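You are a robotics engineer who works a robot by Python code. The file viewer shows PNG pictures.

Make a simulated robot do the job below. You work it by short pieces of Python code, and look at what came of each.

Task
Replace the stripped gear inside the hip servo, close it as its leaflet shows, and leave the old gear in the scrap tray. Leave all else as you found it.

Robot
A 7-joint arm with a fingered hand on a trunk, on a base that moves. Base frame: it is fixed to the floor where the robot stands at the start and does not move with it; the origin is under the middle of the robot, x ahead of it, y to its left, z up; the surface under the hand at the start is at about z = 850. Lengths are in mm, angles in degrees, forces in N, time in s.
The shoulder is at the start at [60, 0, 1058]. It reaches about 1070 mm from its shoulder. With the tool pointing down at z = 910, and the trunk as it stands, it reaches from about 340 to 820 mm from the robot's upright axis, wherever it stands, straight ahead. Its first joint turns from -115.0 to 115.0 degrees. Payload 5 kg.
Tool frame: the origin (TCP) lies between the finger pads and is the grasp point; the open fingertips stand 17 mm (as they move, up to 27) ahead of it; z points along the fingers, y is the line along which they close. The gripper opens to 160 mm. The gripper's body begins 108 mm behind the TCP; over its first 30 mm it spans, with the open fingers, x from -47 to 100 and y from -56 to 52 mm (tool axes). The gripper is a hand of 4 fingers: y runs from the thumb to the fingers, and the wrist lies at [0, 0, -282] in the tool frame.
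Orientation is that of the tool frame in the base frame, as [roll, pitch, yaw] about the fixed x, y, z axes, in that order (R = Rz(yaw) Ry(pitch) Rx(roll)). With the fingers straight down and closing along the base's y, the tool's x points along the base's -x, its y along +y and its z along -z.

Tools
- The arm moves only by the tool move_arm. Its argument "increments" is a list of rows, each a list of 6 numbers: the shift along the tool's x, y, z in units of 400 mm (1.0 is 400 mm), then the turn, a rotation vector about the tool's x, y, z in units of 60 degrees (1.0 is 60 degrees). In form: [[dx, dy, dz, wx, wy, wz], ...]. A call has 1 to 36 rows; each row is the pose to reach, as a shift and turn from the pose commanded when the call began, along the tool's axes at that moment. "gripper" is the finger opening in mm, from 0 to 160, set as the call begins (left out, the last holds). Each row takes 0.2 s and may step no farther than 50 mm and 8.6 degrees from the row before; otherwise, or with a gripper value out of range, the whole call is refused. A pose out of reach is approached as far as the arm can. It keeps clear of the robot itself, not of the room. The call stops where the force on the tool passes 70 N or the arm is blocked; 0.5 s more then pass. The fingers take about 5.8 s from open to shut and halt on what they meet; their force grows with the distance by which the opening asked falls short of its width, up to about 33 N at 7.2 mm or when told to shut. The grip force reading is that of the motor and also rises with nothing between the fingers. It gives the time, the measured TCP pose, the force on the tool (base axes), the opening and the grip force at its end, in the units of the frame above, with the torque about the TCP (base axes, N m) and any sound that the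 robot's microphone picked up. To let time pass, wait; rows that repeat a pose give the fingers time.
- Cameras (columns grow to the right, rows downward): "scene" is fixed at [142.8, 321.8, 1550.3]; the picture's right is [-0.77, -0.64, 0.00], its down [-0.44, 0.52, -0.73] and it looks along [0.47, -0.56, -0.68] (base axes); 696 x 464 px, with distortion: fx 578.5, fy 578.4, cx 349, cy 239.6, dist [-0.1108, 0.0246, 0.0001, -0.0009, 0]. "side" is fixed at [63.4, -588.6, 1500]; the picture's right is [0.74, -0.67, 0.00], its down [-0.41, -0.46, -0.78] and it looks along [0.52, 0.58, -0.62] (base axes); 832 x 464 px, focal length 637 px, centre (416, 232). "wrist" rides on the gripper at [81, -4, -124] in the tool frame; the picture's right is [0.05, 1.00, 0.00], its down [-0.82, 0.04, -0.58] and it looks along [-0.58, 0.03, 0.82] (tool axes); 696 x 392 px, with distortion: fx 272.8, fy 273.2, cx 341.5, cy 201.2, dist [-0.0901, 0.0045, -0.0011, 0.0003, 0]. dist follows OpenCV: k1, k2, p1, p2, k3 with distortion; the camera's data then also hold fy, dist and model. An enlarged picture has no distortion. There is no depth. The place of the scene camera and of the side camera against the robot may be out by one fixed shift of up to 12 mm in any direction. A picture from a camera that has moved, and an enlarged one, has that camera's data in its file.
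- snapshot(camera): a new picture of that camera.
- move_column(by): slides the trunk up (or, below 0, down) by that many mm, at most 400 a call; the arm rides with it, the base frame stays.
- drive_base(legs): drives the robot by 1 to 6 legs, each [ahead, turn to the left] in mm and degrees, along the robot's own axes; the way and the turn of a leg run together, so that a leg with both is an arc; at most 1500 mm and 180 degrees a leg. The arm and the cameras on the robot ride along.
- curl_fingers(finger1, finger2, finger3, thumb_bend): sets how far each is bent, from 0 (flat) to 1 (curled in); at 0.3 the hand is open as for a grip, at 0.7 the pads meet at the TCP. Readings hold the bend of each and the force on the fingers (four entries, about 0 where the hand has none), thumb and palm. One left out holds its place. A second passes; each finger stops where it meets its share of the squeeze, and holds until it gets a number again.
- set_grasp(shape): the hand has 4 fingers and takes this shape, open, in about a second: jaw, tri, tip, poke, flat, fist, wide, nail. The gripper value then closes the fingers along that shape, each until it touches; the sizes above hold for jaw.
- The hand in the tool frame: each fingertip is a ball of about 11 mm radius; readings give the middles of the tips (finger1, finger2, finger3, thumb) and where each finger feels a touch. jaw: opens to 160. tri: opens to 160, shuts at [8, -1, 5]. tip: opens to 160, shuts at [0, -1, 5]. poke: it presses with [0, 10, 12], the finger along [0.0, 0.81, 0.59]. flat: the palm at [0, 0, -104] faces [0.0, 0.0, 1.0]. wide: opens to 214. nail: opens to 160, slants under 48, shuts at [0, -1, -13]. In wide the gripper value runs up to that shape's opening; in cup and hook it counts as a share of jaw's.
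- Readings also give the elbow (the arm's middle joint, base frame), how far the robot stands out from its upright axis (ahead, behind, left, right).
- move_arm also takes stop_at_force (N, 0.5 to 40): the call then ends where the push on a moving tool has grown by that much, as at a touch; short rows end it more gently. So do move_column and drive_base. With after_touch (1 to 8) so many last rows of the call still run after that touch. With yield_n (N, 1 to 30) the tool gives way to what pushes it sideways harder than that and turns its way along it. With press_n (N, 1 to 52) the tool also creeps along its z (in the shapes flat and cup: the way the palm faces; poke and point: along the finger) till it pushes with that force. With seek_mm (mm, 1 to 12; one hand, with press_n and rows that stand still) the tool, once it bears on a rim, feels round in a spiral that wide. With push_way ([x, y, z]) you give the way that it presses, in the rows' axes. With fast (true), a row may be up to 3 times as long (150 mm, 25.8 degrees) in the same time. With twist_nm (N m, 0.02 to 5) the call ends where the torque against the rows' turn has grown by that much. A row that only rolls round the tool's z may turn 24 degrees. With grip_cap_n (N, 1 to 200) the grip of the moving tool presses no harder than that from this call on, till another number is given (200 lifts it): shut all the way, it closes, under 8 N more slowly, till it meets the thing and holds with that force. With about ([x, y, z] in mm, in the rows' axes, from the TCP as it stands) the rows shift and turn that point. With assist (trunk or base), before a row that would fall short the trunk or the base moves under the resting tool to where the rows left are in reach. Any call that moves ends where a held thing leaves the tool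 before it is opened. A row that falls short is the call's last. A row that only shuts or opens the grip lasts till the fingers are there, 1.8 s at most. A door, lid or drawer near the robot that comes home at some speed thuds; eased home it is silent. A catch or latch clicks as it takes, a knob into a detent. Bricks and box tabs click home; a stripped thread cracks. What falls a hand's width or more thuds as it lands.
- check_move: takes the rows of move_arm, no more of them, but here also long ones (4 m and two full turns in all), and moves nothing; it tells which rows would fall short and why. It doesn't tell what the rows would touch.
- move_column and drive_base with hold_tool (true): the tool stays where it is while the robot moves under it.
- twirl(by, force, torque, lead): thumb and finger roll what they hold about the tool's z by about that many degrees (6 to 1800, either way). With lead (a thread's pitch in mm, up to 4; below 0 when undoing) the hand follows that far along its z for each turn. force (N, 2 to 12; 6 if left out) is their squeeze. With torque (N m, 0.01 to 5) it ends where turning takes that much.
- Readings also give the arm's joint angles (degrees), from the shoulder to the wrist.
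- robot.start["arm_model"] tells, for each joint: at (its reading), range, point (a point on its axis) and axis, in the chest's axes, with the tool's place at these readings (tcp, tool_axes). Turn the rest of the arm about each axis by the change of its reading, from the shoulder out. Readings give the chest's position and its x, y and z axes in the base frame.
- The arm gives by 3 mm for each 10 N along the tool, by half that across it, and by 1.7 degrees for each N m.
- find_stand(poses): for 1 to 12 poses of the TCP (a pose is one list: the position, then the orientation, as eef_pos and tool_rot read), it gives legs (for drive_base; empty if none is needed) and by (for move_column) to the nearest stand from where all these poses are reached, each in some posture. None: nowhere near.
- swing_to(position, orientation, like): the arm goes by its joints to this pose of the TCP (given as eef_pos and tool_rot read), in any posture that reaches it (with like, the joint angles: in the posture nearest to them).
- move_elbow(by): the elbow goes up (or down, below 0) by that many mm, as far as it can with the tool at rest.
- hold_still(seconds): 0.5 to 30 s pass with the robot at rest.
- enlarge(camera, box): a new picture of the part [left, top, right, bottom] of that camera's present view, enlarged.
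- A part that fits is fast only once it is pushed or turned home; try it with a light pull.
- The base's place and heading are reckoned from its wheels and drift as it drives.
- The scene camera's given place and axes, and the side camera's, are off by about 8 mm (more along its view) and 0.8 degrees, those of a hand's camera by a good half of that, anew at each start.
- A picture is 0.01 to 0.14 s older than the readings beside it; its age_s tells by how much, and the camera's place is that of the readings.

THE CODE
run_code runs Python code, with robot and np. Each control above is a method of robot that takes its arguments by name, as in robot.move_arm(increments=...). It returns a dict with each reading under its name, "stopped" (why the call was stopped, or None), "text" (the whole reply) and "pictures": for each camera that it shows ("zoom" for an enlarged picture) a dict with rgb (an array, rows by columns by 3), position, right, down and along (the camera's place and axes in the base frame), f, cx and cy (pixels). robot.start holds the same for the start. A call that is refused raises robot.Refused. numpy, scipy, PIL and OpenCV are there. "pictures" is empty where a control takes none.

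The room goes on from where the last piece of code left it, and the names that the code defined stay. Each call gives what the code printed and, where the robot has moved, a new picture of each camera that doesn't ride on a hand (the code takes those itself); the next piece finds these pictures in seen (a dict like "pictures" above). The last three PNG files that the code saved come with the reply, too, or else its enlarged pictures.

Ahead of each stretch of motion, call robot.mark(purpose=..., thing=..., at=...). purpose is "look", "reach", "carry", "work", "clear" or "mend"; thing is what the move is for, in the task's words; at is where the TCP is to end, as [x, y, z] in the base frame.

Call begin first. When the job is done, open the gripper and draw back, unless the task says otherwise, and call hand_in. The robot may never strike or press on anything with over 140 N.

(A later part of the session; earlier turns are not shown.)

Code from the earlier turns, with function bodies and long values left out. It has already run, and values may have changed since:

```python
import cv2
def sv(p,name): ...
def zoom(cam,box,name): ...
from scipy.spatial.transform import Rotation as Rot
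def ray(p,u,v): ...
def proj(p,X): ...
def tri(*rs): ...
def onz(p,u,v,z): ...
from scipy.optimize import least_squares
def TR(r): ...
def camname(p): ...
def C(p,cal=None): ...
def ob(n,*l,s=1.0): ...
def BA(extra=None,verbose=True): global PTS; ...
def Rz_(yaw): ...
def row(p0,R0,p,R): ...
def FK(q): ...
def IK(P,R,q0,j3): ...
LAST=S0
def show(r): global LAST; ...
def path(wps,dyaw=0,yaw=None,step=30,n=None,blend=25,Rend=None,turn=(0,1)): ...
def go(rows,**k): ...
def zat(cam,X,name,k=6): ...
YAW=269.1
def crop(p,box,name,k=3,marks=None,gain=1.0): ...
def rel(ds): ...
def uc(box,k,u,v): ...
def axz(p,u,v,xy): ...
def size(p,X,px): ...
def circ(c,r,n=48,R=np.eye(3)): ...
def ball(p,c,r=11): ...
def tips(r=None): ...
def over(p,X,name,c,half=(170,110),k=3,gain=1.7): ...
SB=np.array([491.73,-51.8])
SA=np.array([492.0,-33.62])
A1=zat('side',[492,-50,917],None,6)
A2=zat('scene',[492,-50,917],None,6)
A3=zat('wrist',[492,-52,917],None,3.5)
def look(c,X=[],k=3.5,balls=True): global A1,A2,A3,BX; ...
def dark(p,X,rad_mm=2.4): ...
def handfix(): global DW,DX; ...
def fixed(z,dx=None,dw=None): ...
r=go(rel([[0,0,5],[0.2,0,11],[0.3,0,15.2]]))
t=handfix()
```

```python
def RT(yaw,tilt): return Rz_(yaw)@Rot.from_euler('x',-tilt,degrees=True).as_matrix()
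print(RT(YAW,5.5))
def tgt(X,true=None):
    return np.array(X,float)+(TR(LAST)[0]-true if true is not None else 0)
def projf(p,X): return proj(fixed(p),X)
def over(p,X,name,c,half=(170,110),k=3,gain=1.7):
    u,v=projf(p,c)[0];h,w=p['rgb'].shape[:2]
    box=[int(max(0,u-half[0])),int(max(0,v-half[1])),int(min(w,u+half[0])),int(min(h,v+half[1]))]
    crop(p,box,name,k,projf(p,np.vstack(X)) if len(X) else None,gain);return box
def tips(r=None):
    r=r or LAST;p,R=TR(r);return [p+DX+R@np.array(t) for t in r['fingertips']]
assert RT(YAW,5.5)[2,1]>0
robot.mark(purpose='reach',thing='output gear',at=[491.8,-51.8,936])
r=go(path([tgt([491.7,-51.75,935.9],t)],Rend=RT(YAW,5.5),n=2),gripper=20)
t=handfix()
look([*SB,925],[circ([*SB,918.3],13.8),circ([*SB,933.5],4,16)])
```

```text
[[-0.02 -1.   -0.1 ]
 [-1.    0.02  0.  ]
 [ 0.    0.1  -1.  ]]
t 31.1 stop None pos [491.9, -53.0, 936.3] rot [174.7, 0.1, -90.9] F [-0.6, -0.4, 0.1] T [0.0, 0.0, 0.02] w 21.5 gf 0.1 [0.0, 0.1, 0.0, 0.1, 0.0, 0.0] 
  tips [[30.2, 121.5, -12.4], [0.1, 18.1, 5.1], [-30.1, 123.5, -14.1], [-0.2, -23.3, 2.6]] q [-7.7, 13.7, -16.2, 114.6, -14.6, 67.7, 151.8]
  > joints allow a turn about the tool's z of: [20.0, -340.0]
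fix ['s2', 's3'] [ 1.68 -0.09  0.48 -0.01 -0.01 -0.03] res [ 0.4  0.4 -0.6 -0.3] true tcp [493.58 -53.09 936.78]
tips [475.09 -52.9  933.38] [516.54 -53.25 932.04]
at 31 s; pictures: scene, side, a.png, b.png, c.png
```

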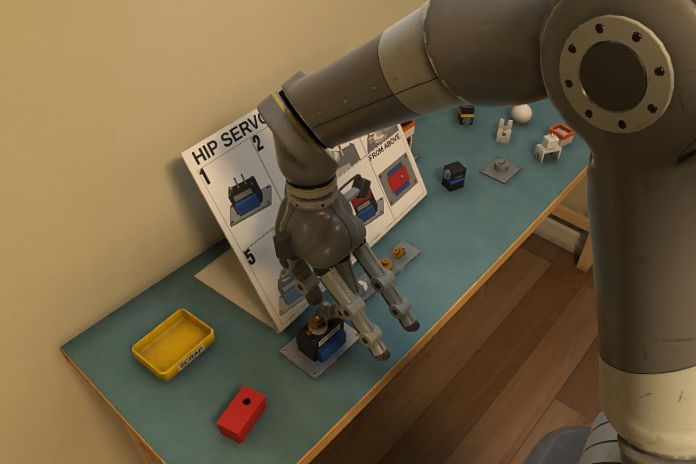

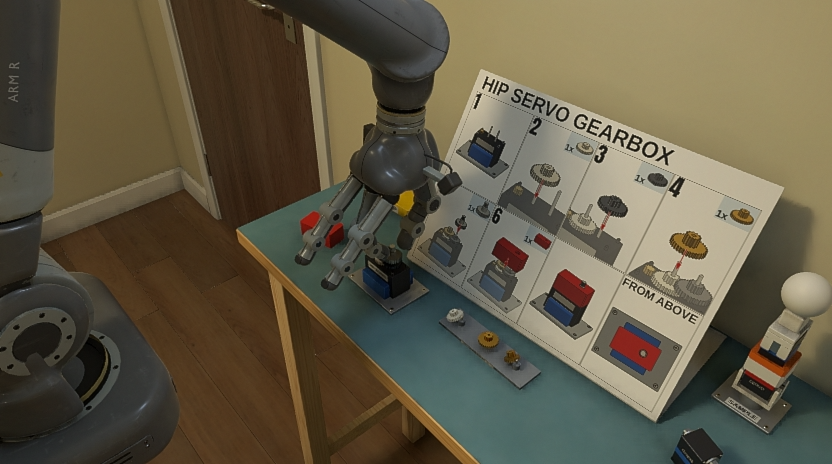

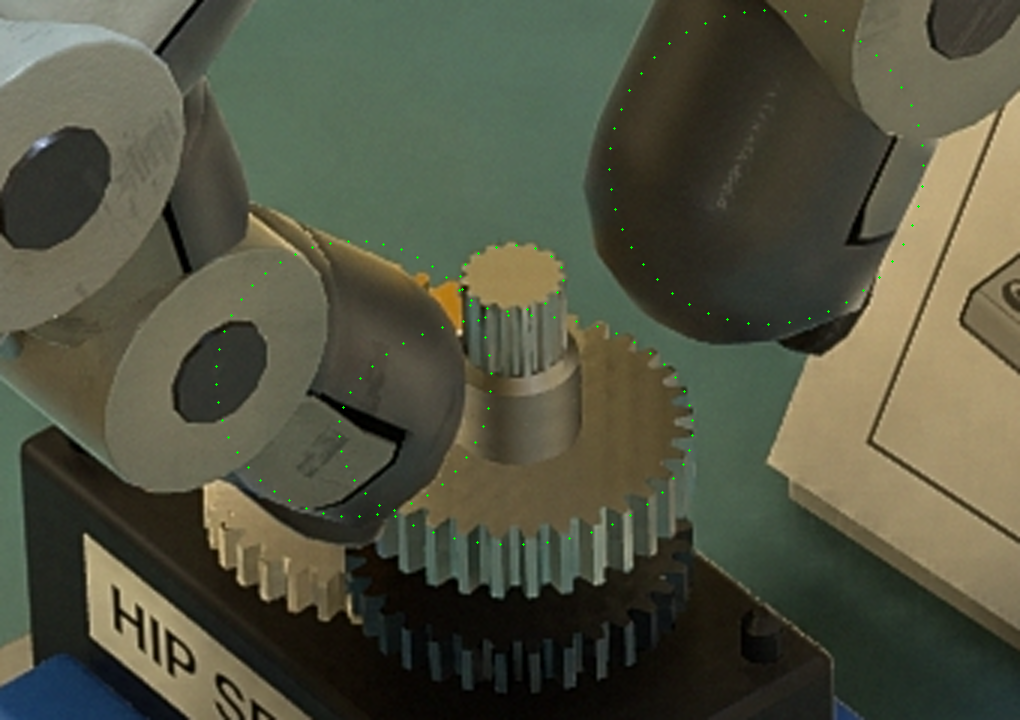

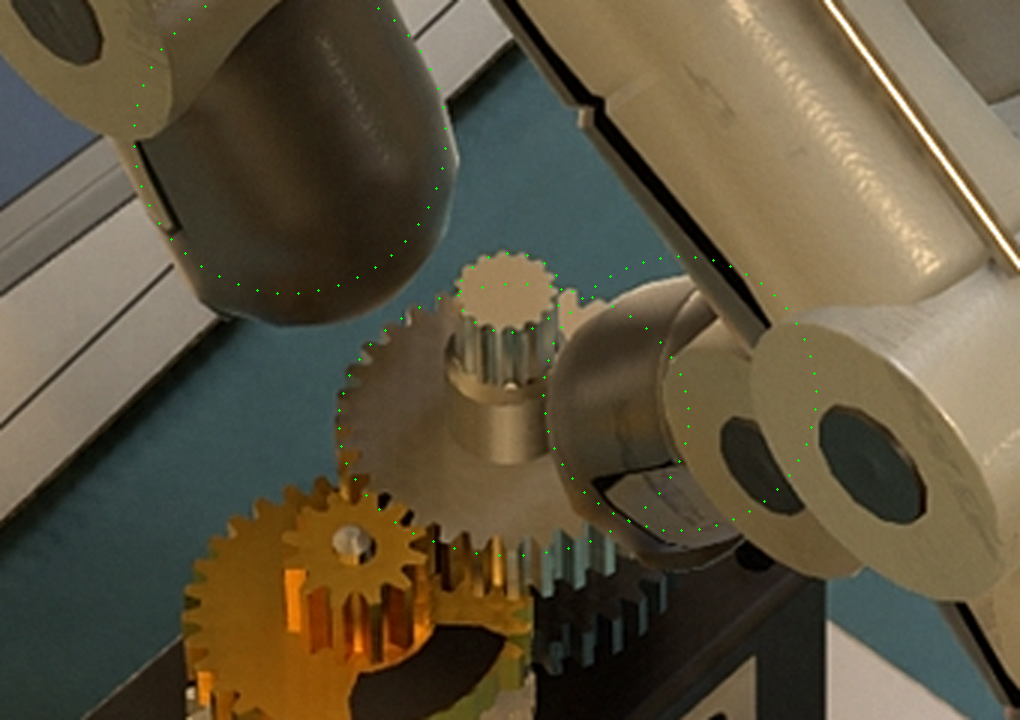

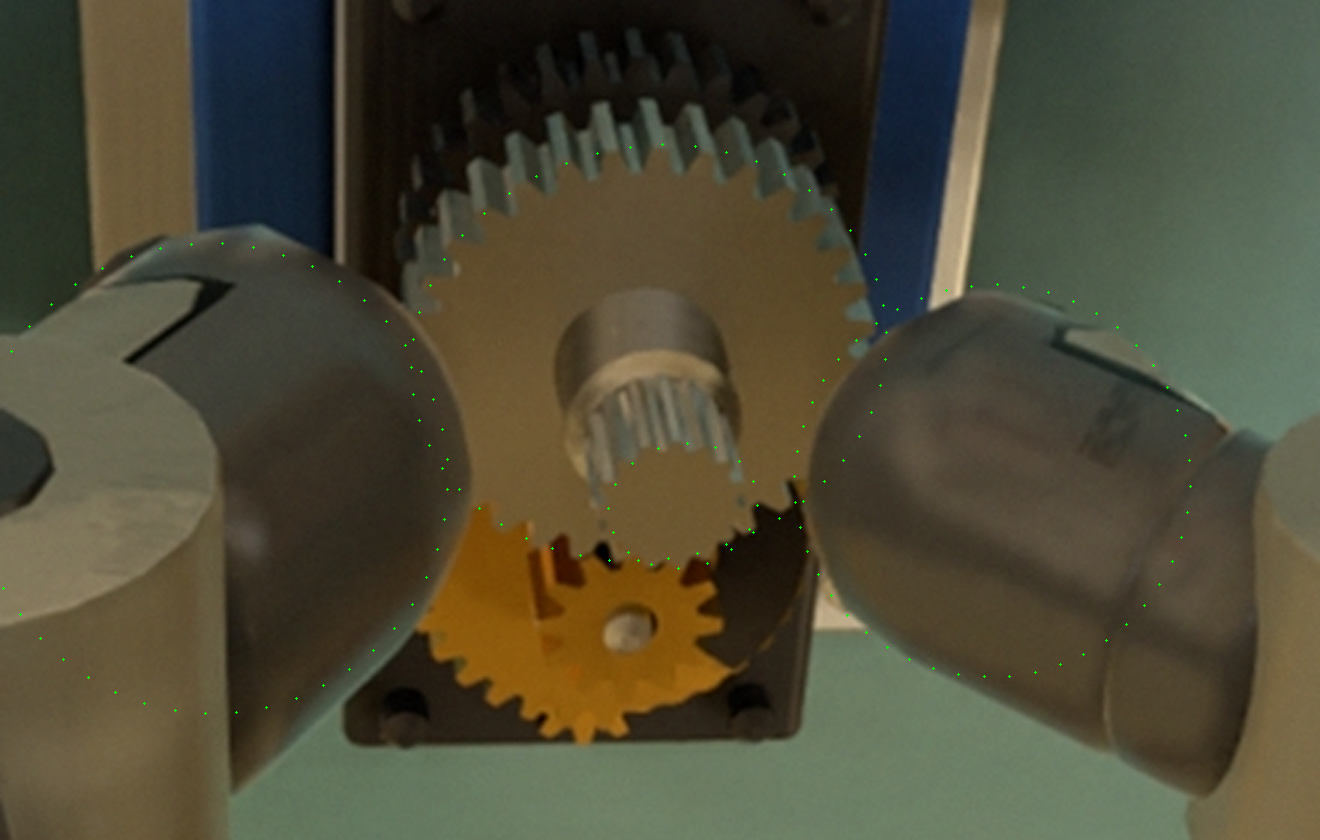

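```python
r=go(rel([[-1.8,0.3,-0.4]]*3),gripper=0,grip_cap_n=8)
t=handfix()
look([*SB,925],[circ([*SB,918.3],13.8),circ([*SB,933.5],4,16)])
```

```text
t 32.2 stop None pos [490.7, -52.8, 935.7] rot [174.7, 0.1, -90.9] F [0.3, -1.1, 1.7] T [-0.02, -0.02, 0.01] w 5.0 gf 8.3 [0.0, 4.7, 0.1, 0.0, 4.7, 0.0] 
  tips [[29.5, 121.9, -12.2], [-0.4, 11.6, 6.6], [-30.4, 123.0, -13.6], [-0.1, -17.2, 4.5]] q [-7.8, 13.4, -16.2, 114.9, -14.6, 67.5, 151.9]
  > mean force: [0.45, -0.33, 1.3]
  > touch: [-, [0.5, 4.4, 8.0], -, [0.1, -9.4, 9.4]]
  > joints allow a turn about the tool's z of: [20.0, -340.0]
fix ['s2', 's3'] [ 1.09 -0.39  0.74 -0.02 -0.01 -0.05] res [ 0.5  0.5 -0.8 -0.5] true tcp [491.79 -53.19 936.44]
tips [479.63 -52.59 930.95] [508.5  -53.35 930.38]
at 32 s; pictures: scene, side, a.png, b.png, c.png
```

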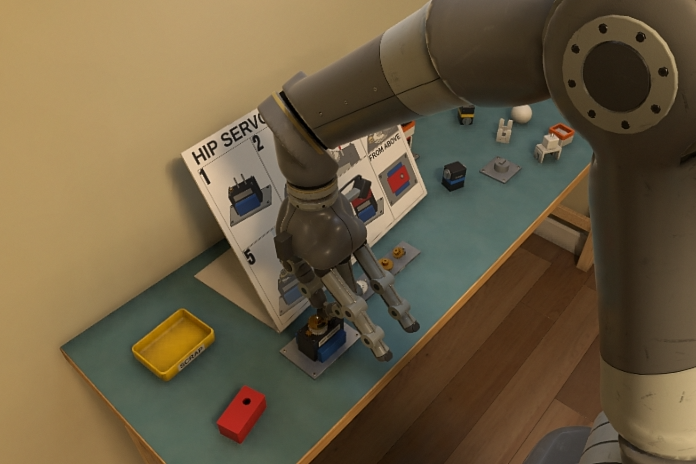

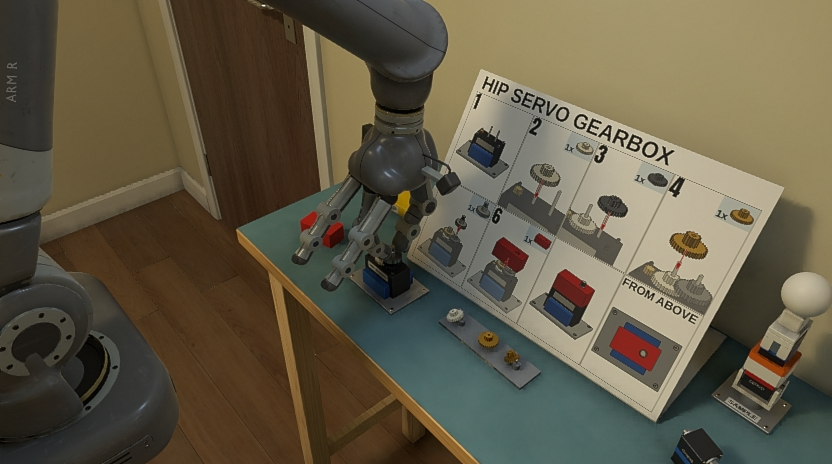

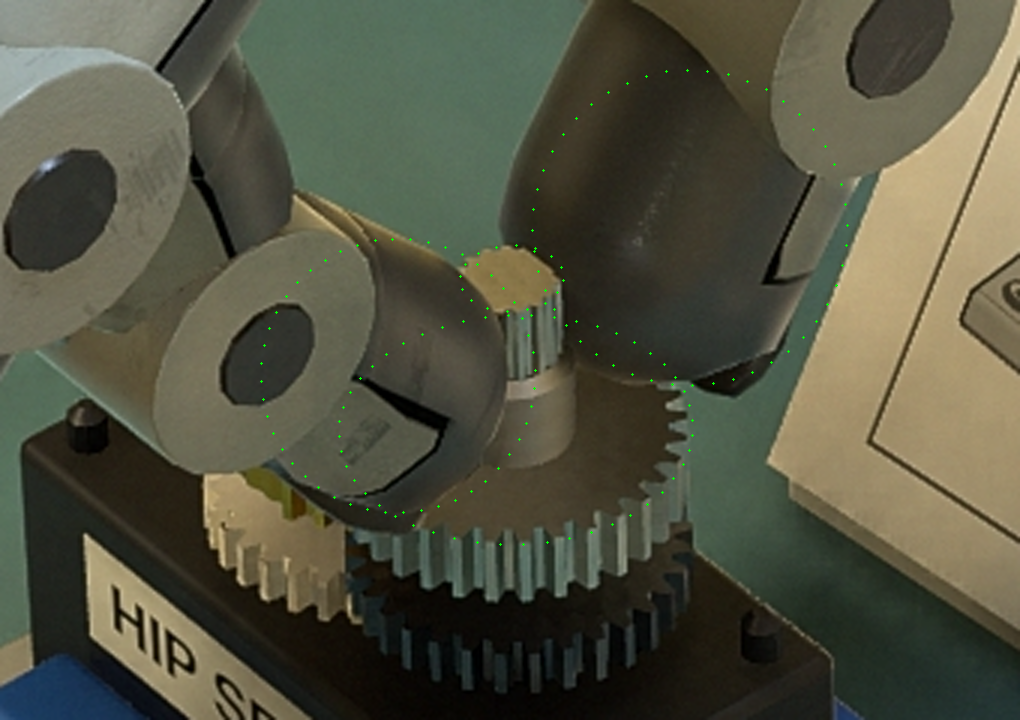

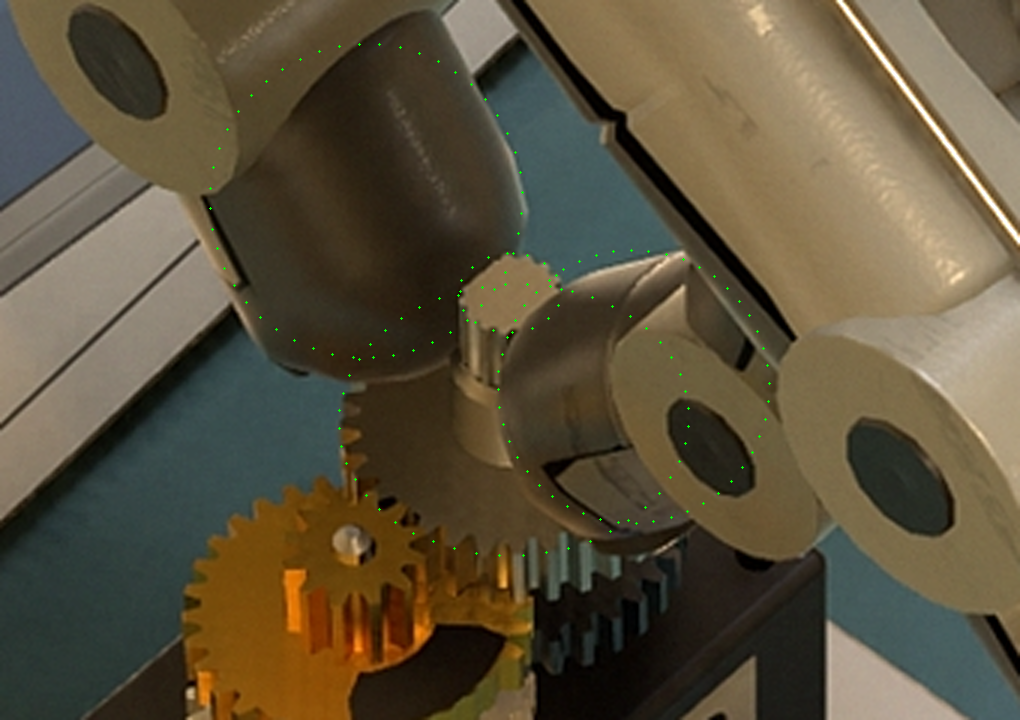

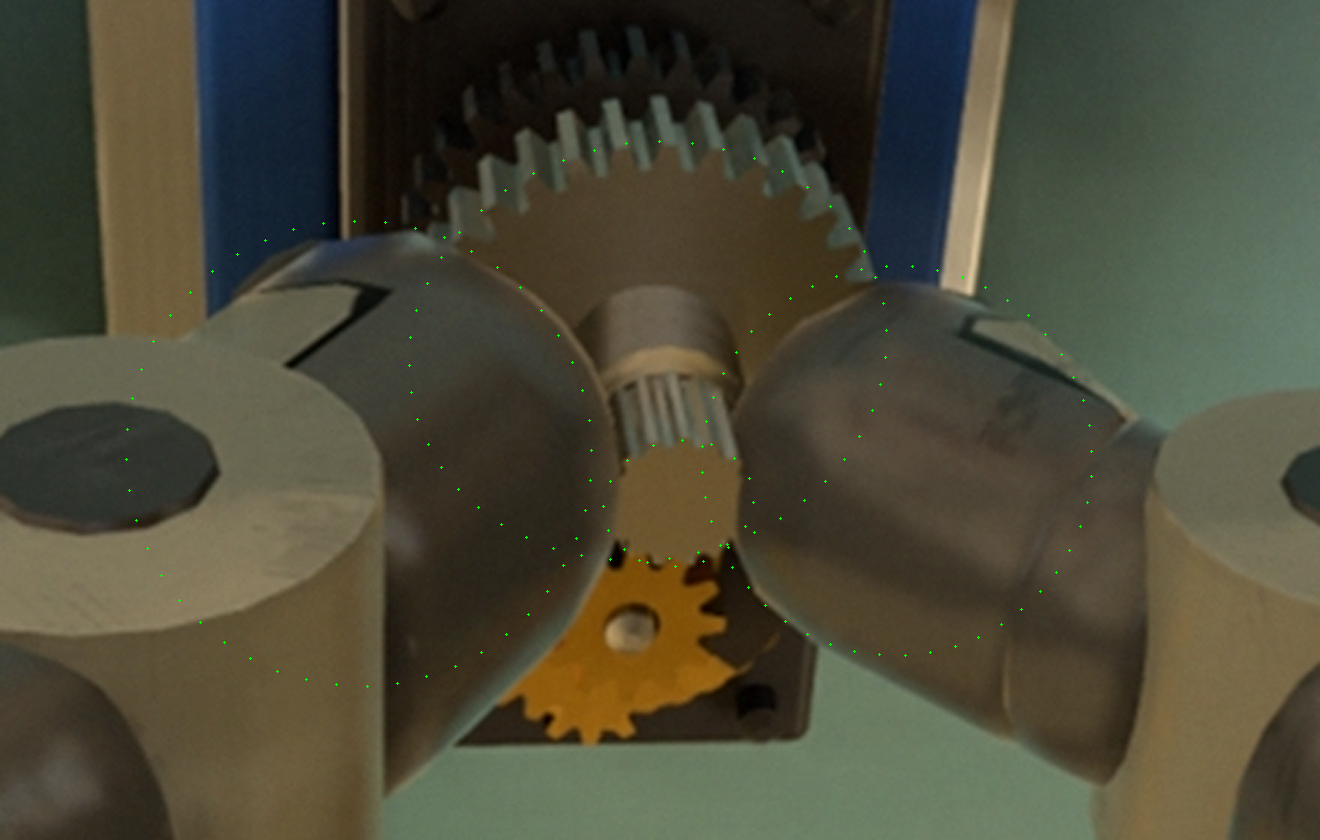

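```python
OUT1=(A1,A2,A3,LAST)
robot.mark(purpose='carry',thing='output gear',at=[490,45,874])
r=go(rel([[0,0,z] for z in (1.5,4,7,11,16,22)]))
t=handfix()
look([*SB,938],[circ([*SB,940.3],13.8),circ([*SB,955.5],4,16)],balls=False)
```

```text
t 33.8 stop None pos [490.4, -52.5, 957.0] rot [174.7, 0.1, -90.9] F [0.1, 0.7, -0.2] T [0.04, -0.02, 0.0] w 4.3 gf 8.1 [0.0, 7.6, 0.0, 0.0, 7.2, 0.0] 
  tips [[29.9, 101.2, 3.5], [-0.4, 11.6, 6.6], [-30.4, 95.6, 3.8], [0.1, -16.3, 3.8]] q [-8.1, 11.6, -16.4, 113.7, -16.5, 71.2, 151.3]
  > touch: [-, [0.3, 3.4, 6.2], -, [1.5, -6.5, 5.6]]
  > joints allow a turn about the tool's z of: [20.0, -330.0]
fix ['s2', 's3'] [ 0.93 -0.39  0.63 -0.03 -0.01 -0.08] res [ 0.6  0.9 -0.9 -0.8] true tcp [491.33 -52.89 957.63]
tips [479.18 -52.29 952.13] [507.2  -53.23 952.34]
at 34 s; pictures: scene, side, a.png, b.png, c.png
```

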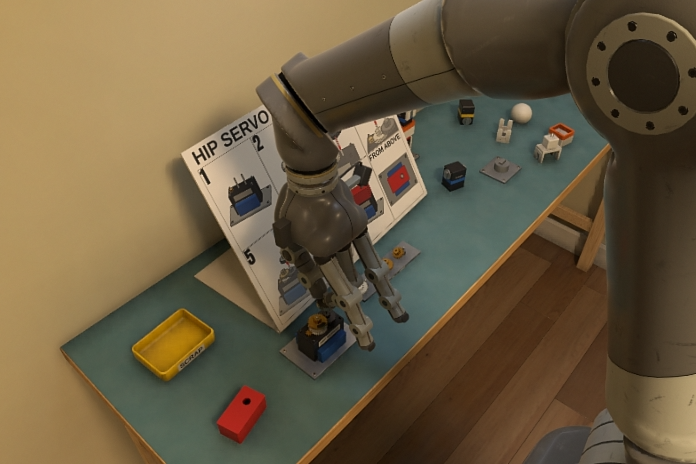

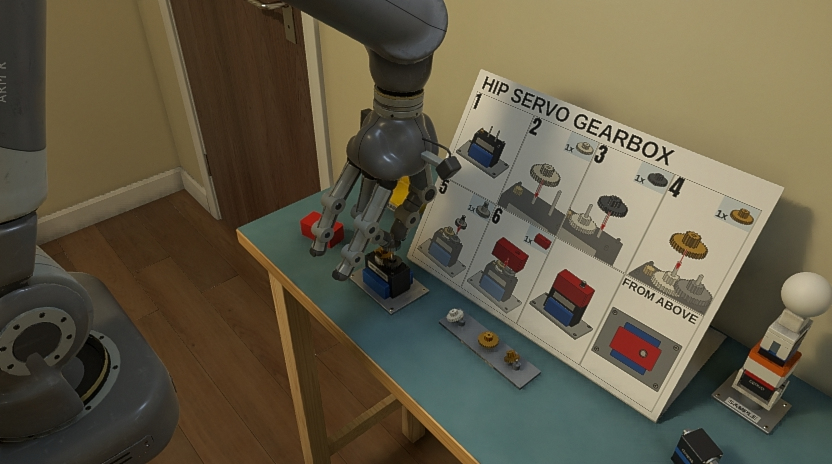

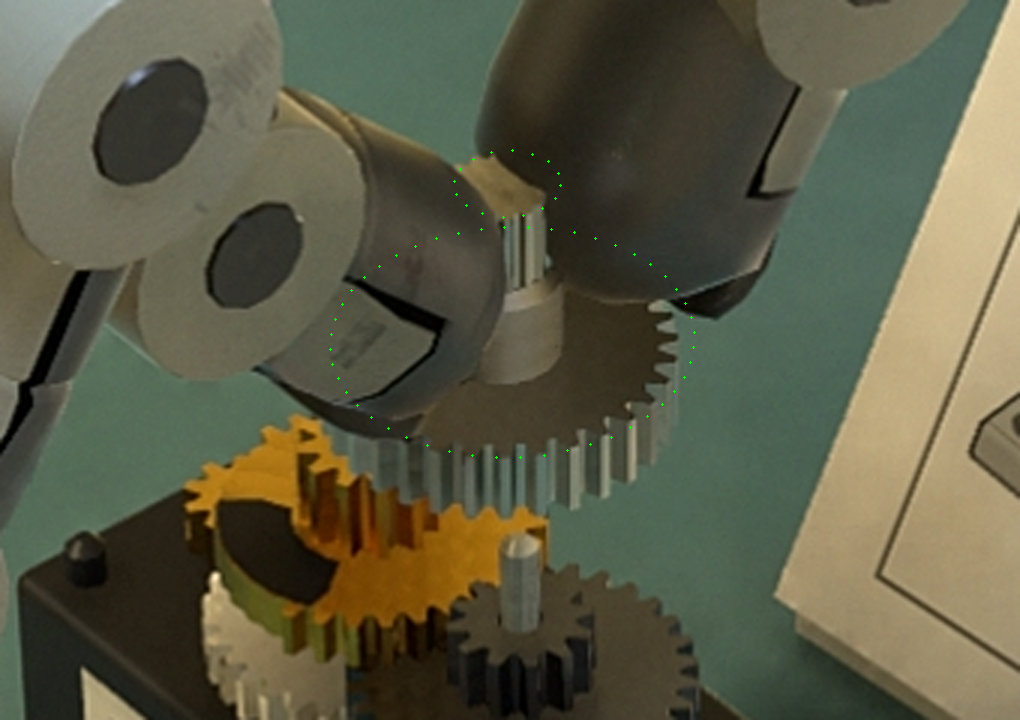

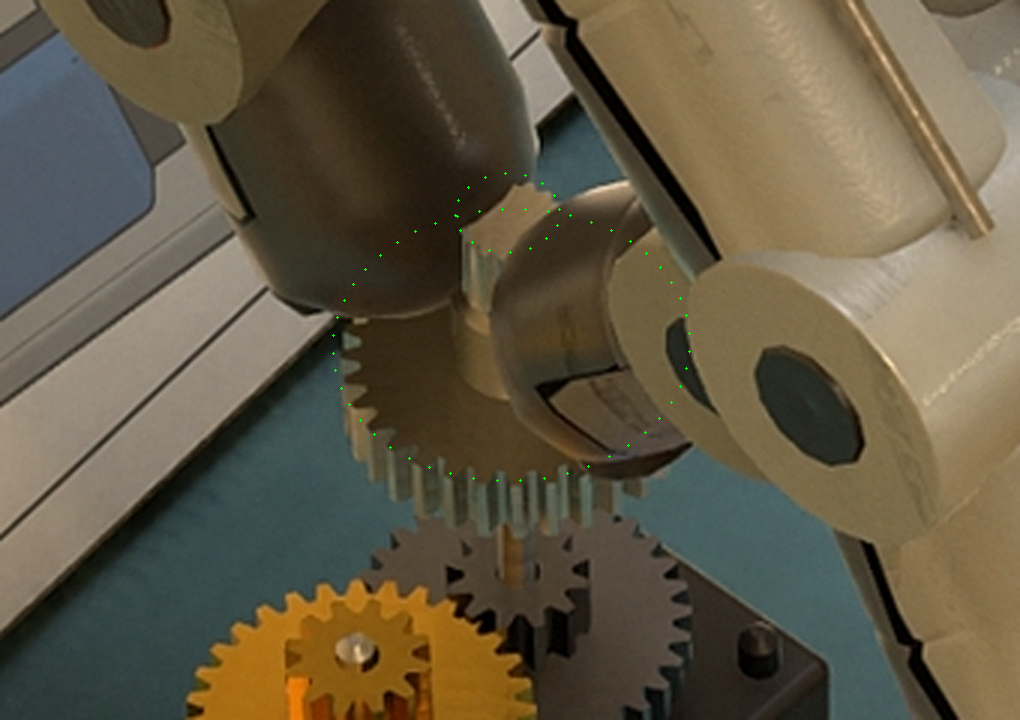

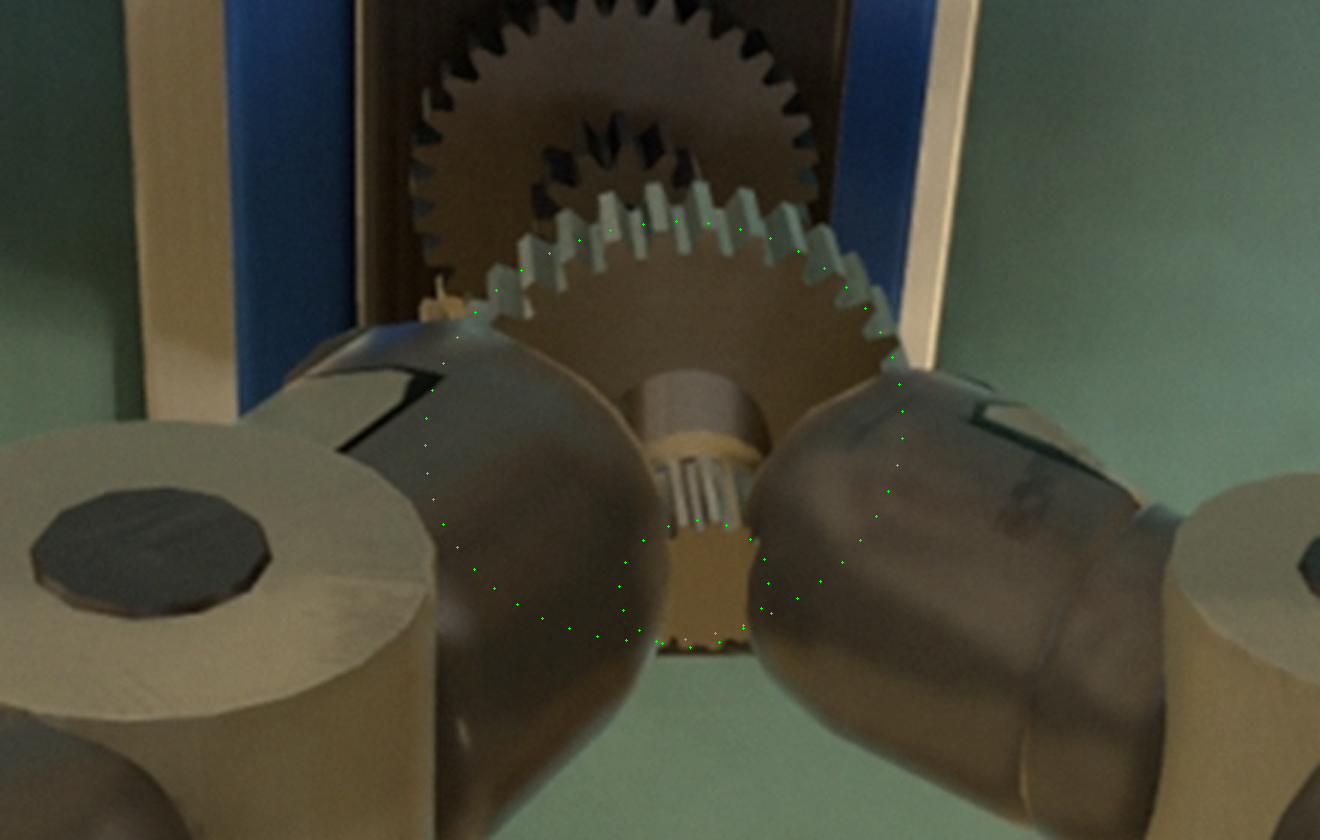

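```python
rows=path([[490,-35,968],[490,46,962],[490,46,882]],dyaw=0,step=26,blend=35)
c=robot.check_move(increments=rows)['text'];assert c.startswith('every row'),c
r=go(rows)
r=go(rel([[0,0,-z] for z in (3,5,6.5,7.5,8.5,9.5,10.5,11.5,12.5)]),stop_at_force=2)
OUTDOWN=LAST
DX=np.zeros(3);DW=np.zeros(3)
look([491,46,858],[circ([491,46,856.7],13.8)],balls=False)
```

```text
t 36.1 stop None pos [489.2, 46.2, 882.7] rot [174.6, 0.2, -90.9] F [0.0, -0.2, -0.6] T [0.05, -0.05, -0.01] w 4.3 gf 8.2 [0.0, 7.5, 0.0, 0.0, 7.2, 0.1] 
  tips [[29.9, 101.2, 3.5], [-0.4, 11.6, 6.6], [-30.4, 95.6, 3.8], [0.1, -16.3, 3.8]] q [-15.8, 17.7, -11.6, 118.0, -10.1, 58.5, 166.1]
  > touch: [-, [-0.2, 2.8, 5.6], -, [1.0, -5.6, 6.3]]
  > joints allow a turn about the tool's z of: [10.0, -360.0]
t 38.1 stop stopped in row 8: the force on the tool changed by as much as was asked; the commanded pose now lies on the row's line, as far along as the tool got pos [490.3, 46.0, 874.1] rot [174.7, 0.2, -90.8] F [0.4, 0.6, 1.8] T [0.02, -0.03, 0.0] w 4.3 gf 8.5 [0.1, 7.6, 0.0, 0.0, 8.0, 0.0] 
  tips [[29.9, 101.2, 3.5], [-0.4, 11.6, 6.6], [-30.4, 95.6, 3.8], [0.8, -14.9, 3.4]] q [-15.8, 18.7, -11.5, 118.3, -9.3, 57.0, 166.3]
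  > touch: [-, [-0.4, 3.2, 6.1], -, [1.1, -6.0, 7.2]]
  > joints allow a turn about the tool's z of: [120.0, -360.0]
  > stopped in row 8: the force on the tool changed by as much as was asked; the commanded pose now lies on the row's line, as far along as the tool got
tips [478.15  46.59 868.6 ] [504.81  45.01 869.34]
at 38 s; pictures: scene, side, a.png, b.png, c.png
```

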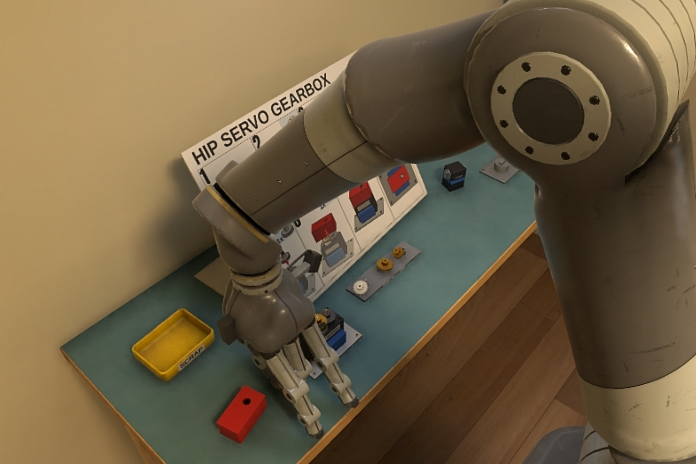

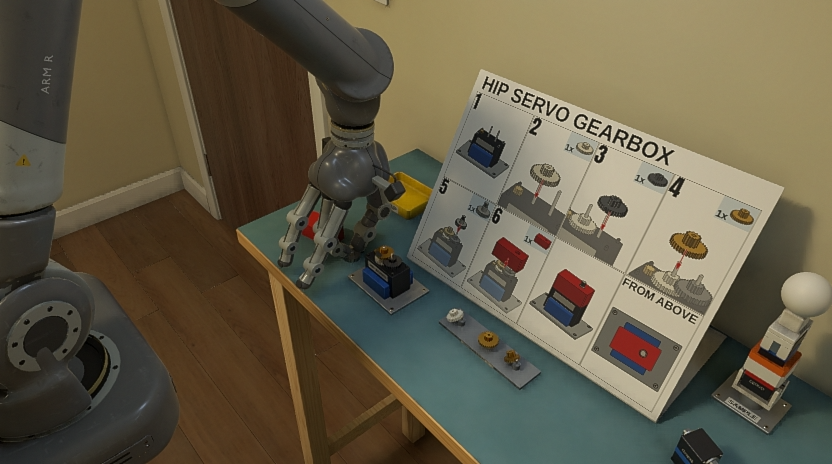

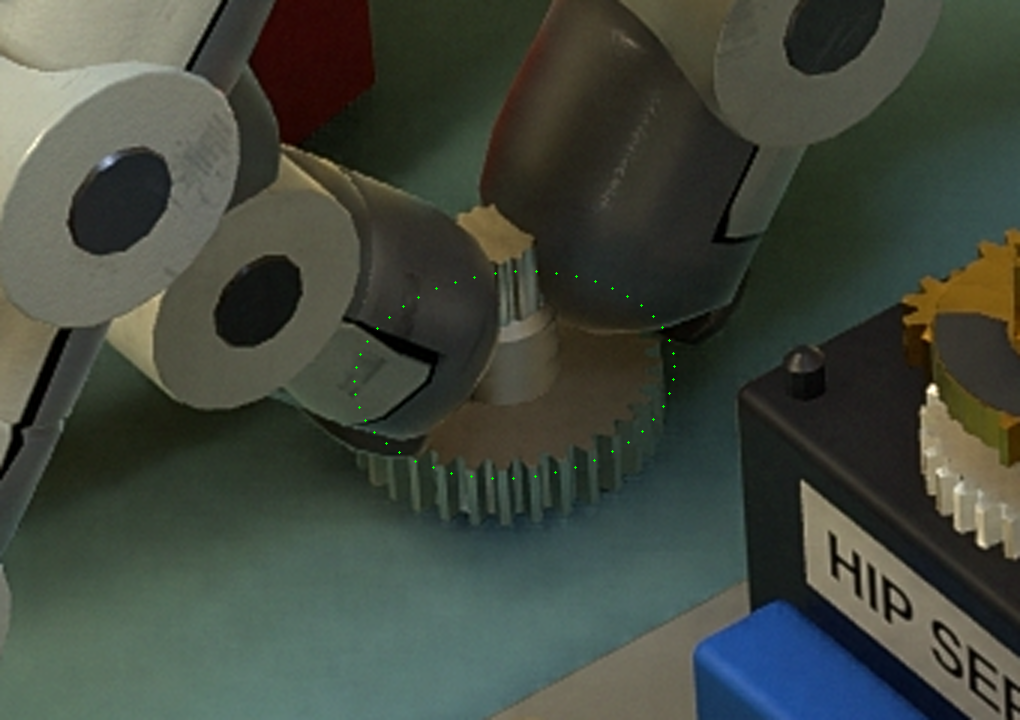

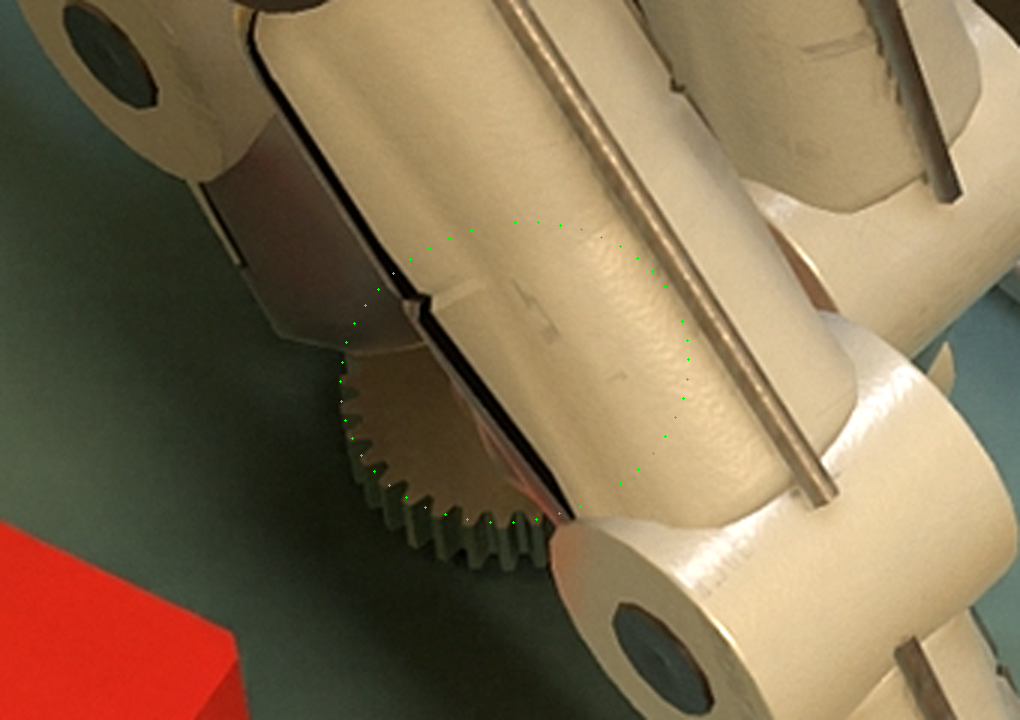

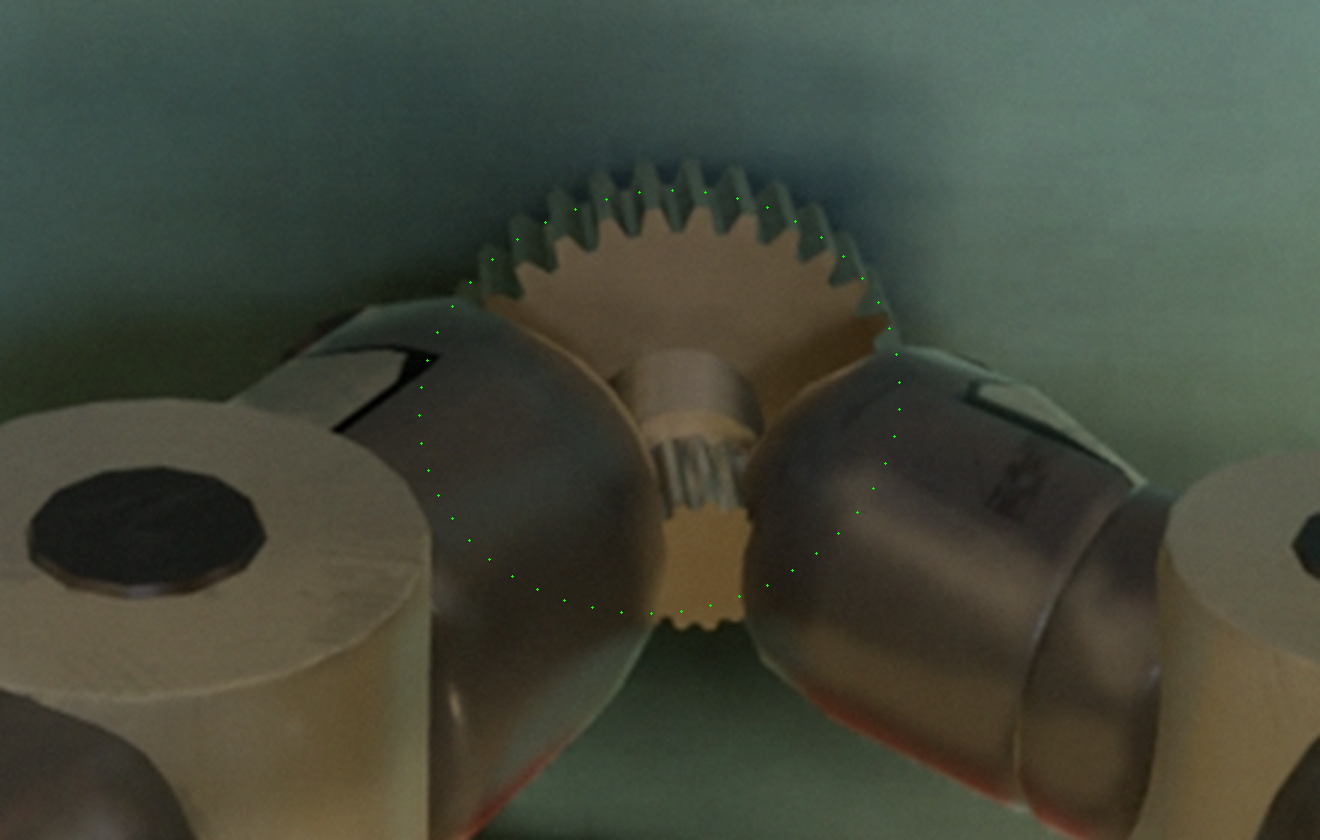

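```python
robot.mark(purpose='clear',thing='output gear',at=[490,46,930])
r=go([[0]*6],gripper=20)
robot.mark(purpose='reach',thing='stripped gear',at=[491.9,-33.6,915.4])
off=np.array([-0.2,-0.5,-0.4])
rows=path([[490.3,46,958],np.array([491.9,-33.6,962])+off,np.array([491.9,-33.6,915.6])+off],Rend=RT(YAW,2.7),step=20,blend=24)
c=robot.check_move(increments=rows)['text'];assert c.startswith('every row'),c
r=go(rows,gripper=40)
t=handfix()
look([*SA,912],[circ([*SA,911.8],13.8),circ([*SA,919.2],5.8,16)])
```

```text
t 39.6 stop None pos [489.7, 45.1, 873.4] rot [174.7, 0.2, -90.8] F [-0.1, 0.2, 0.5] T [0.01, 0.04, -0.04] w 19.9 gf 0.0 [0.0, 0.0, 0.0, 0.1, 0.1, 0.0] 
  tips [[30.1, 122.1, -12.6], [-0.6, 21.0, 5.7], [-30.0, 125.2, -15.1], [0.1, -22.8, 4.2]] q [-15.7, 18.6, -11.5, 118.4, -9.3, 57.0, 166.2]
  > mean force: [0.12, 0.06, 0.52]
  > joints allow a turn about the tool's z of: [120.0, -360.0]
t 42.6 stop None pos [489.7, -33.7, 915.0] rot [177.3, 0.0, -91.3] F [-0.2, -0.3, 0.0] T [0.03, 0.03, 0.03] w 39.8 gf 0.1 [0.1, 0.1, 0.1, 0.1, 0.1, 0.0] 
  tips [[30.4, 121.9, -11.6], [0.4, 31.0, 6.2], [-30.2, 123.6, -14.5], [-0.1, -32.2, 4.0]] q [-10.5, 13.3, -16.4, 118.7, -11.6, 60.1, 156.6]
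  > joints allow a turn about the tool's z of: [20.0, -340.0]
fix ['s1', 's2', 's3'] [ 1.44  0.41  0.54 -0.04 -0.01 -0.03] res [ 0.1 -0.5  0.7  1.5 -1.2 -0.4] true tcp [491.14 -33.29 915.54]
tips [459.88 -32.98 910.8 ] [523.11 -33.92 910.02]
at 43 s; pictures: scene, side, a.png, b.png, c.png
```

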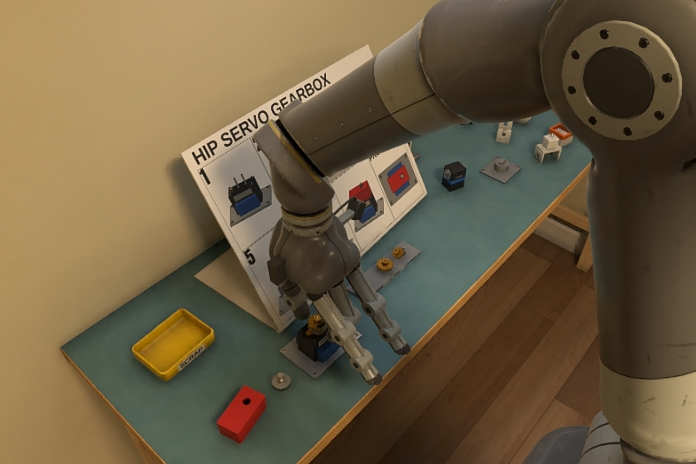

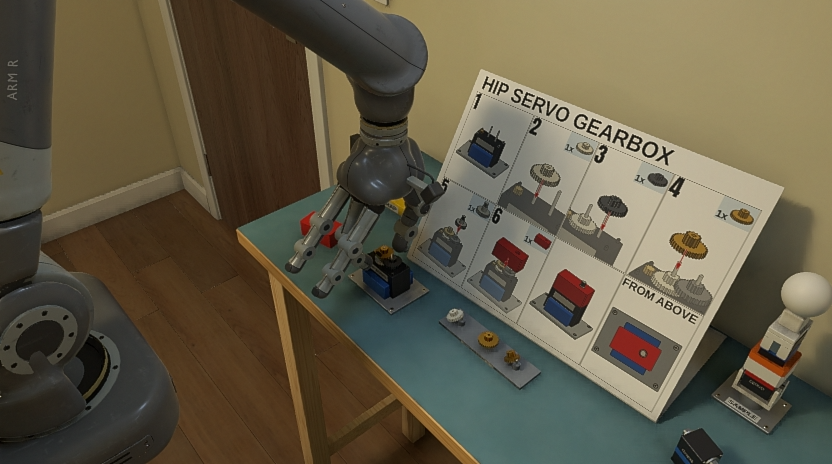

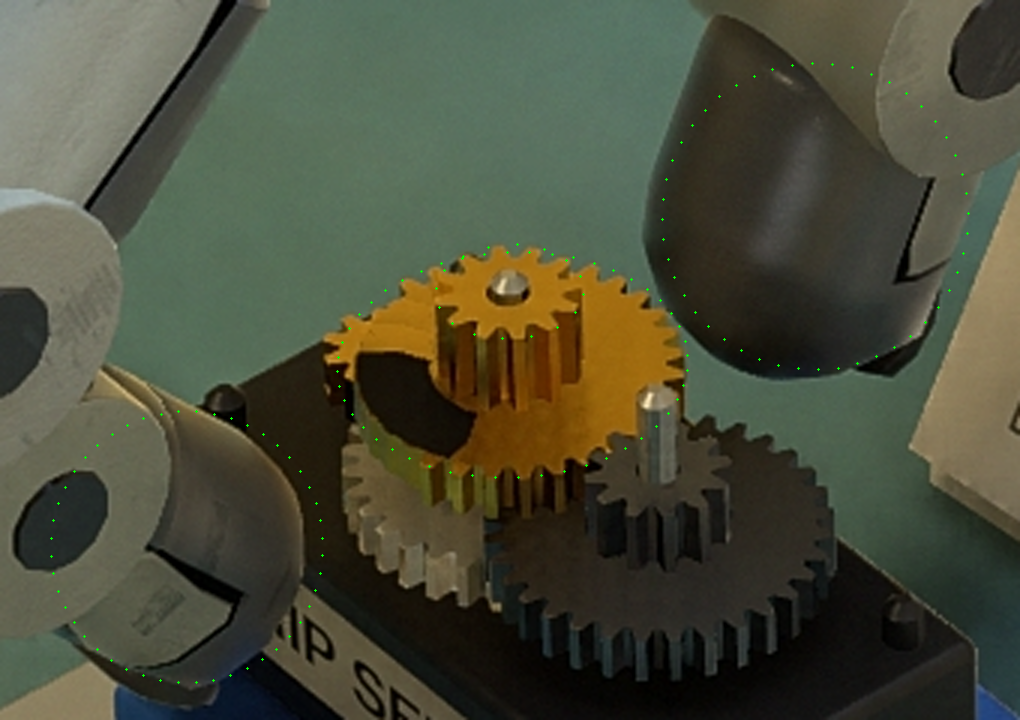

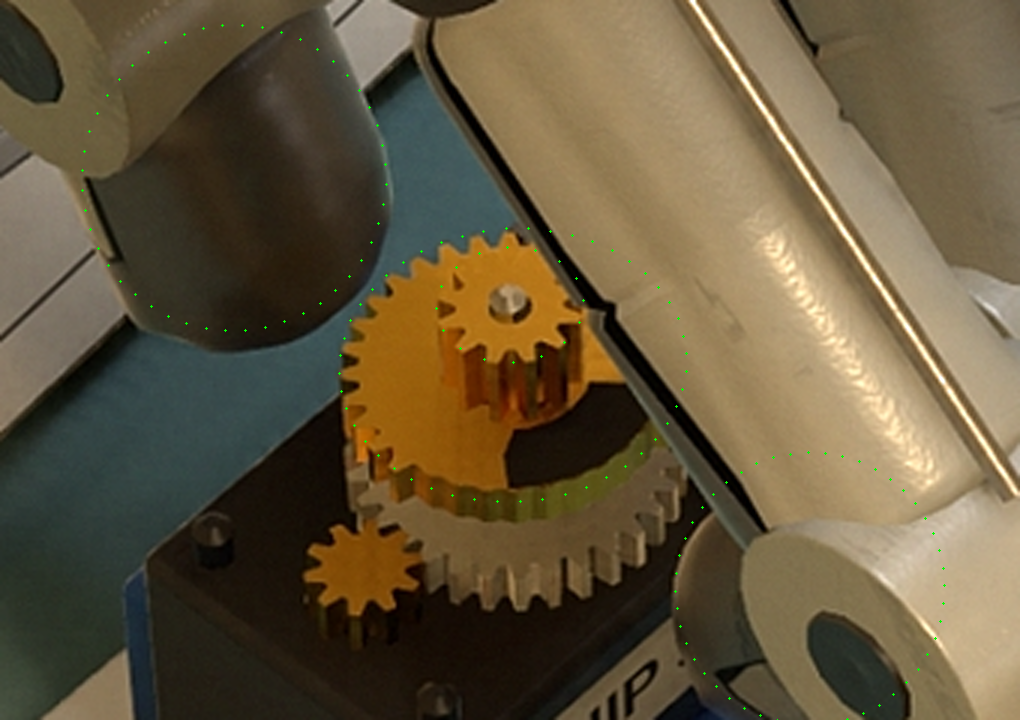

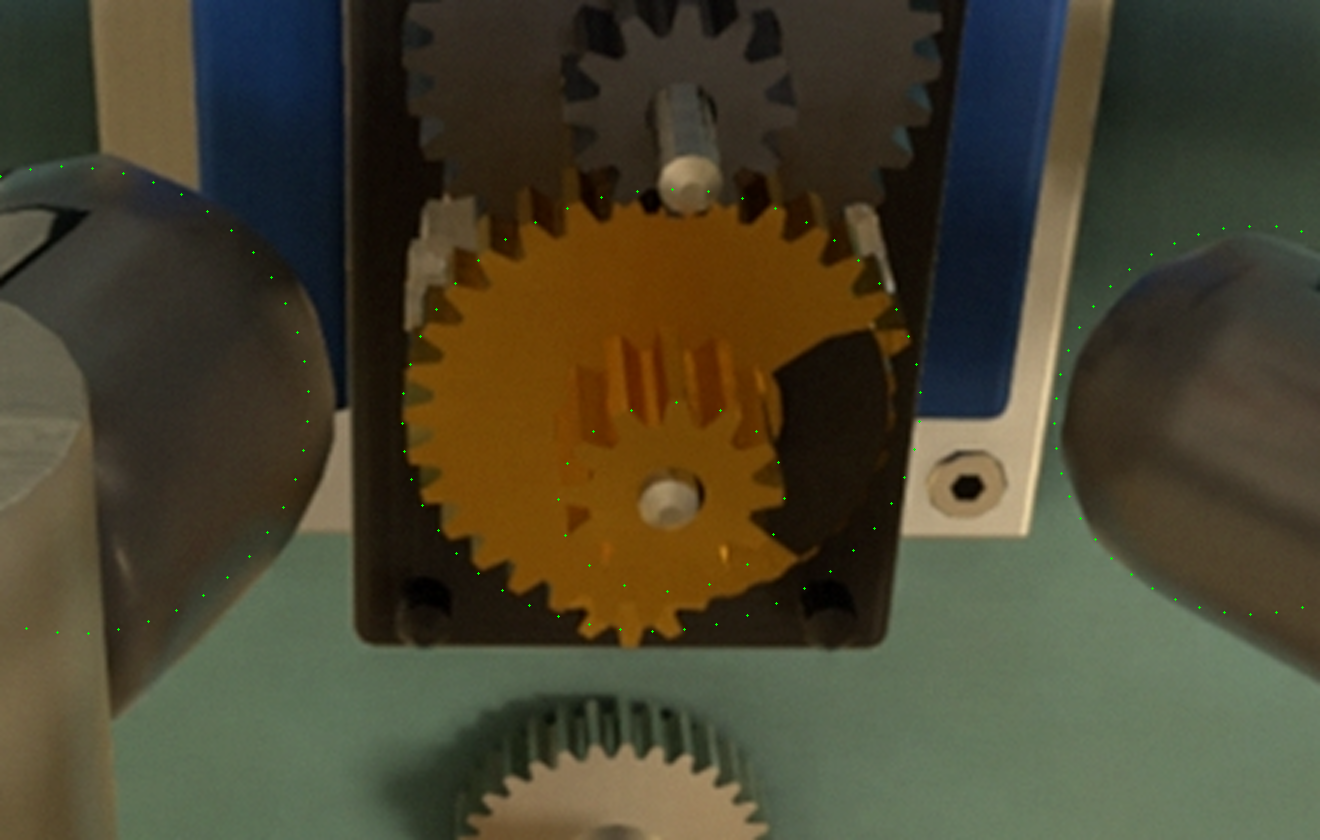

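```python
BR0=(A1,A2,A3,BX)
print('shaftB tip',tri(ray(C(A1),*uc(BX[0],3,657,396)),ray(fixed(A3),*uc(BX[2],3,690,188))))
print('shaftA tip',tri(ray(C(A1),*uc(BX[0],3,508,278)),ray(C(A2),*uc(BX[1],3,507,293)),ray(fixed(A3),*uc(BX[2],3,669,506))))
r=go(rel([[2.0,-0.5,0.6]]*3),gripper=16,grip_cap_n=8)
t=handfix();BRG=(t,LAST)
look([*SA,912],[circ([*SA,911.8],13.8),circ([*SA,919.2],5.8,16)])
```

```text
shaftB tip (array([491.92, -51.73, 919.9 ]), [0.05, 0.05])
shaftA tip (array([492.18, -33.67, 920.31]), [0.22, 0.14, 0.22])
t 43.7 stop None pos [493.4, -33.2, 913.7] rot [177.3, -0.1, -91.3] F [-0.6, 0.1, 0.1] T [-0.04, -0.03, -0.03] w 23.4 gf 7.9 [0.0, 1.8, 0.1, 0.0, 1.4, 0.1] 
  tips [[30.4, 124.5, -14.9], [-0.3, 22.0, 5.7], [-29.9, 122.3, -11.4], [-0.4, -24.2, 3.6]] q [-10.4, 13.6, -16.4, 118.2, -11.5, 60.3, 156.4]
  > mean force: [0.05, 0.06, 0.33]
  > touch: [-, [1.2, 12.5, 6.0], -, [0.7, -12.4, 5.1]]
  > joints allow a turn about the tool's z of: [20.0, -340.0]
fix ['s2', 's3'] [ 0.89  0.3   0.64 -0.   -0.   -0.04] res [ 0.3  0.5 -0.4 -0.3] true tcp [494.29 -32.9  914.34]
tips [472.06 -32.11 909.68] [518.3  -33.06 909.6 ]
at 44 s; pictures: scene, side, a.png, b.png, c.png
```

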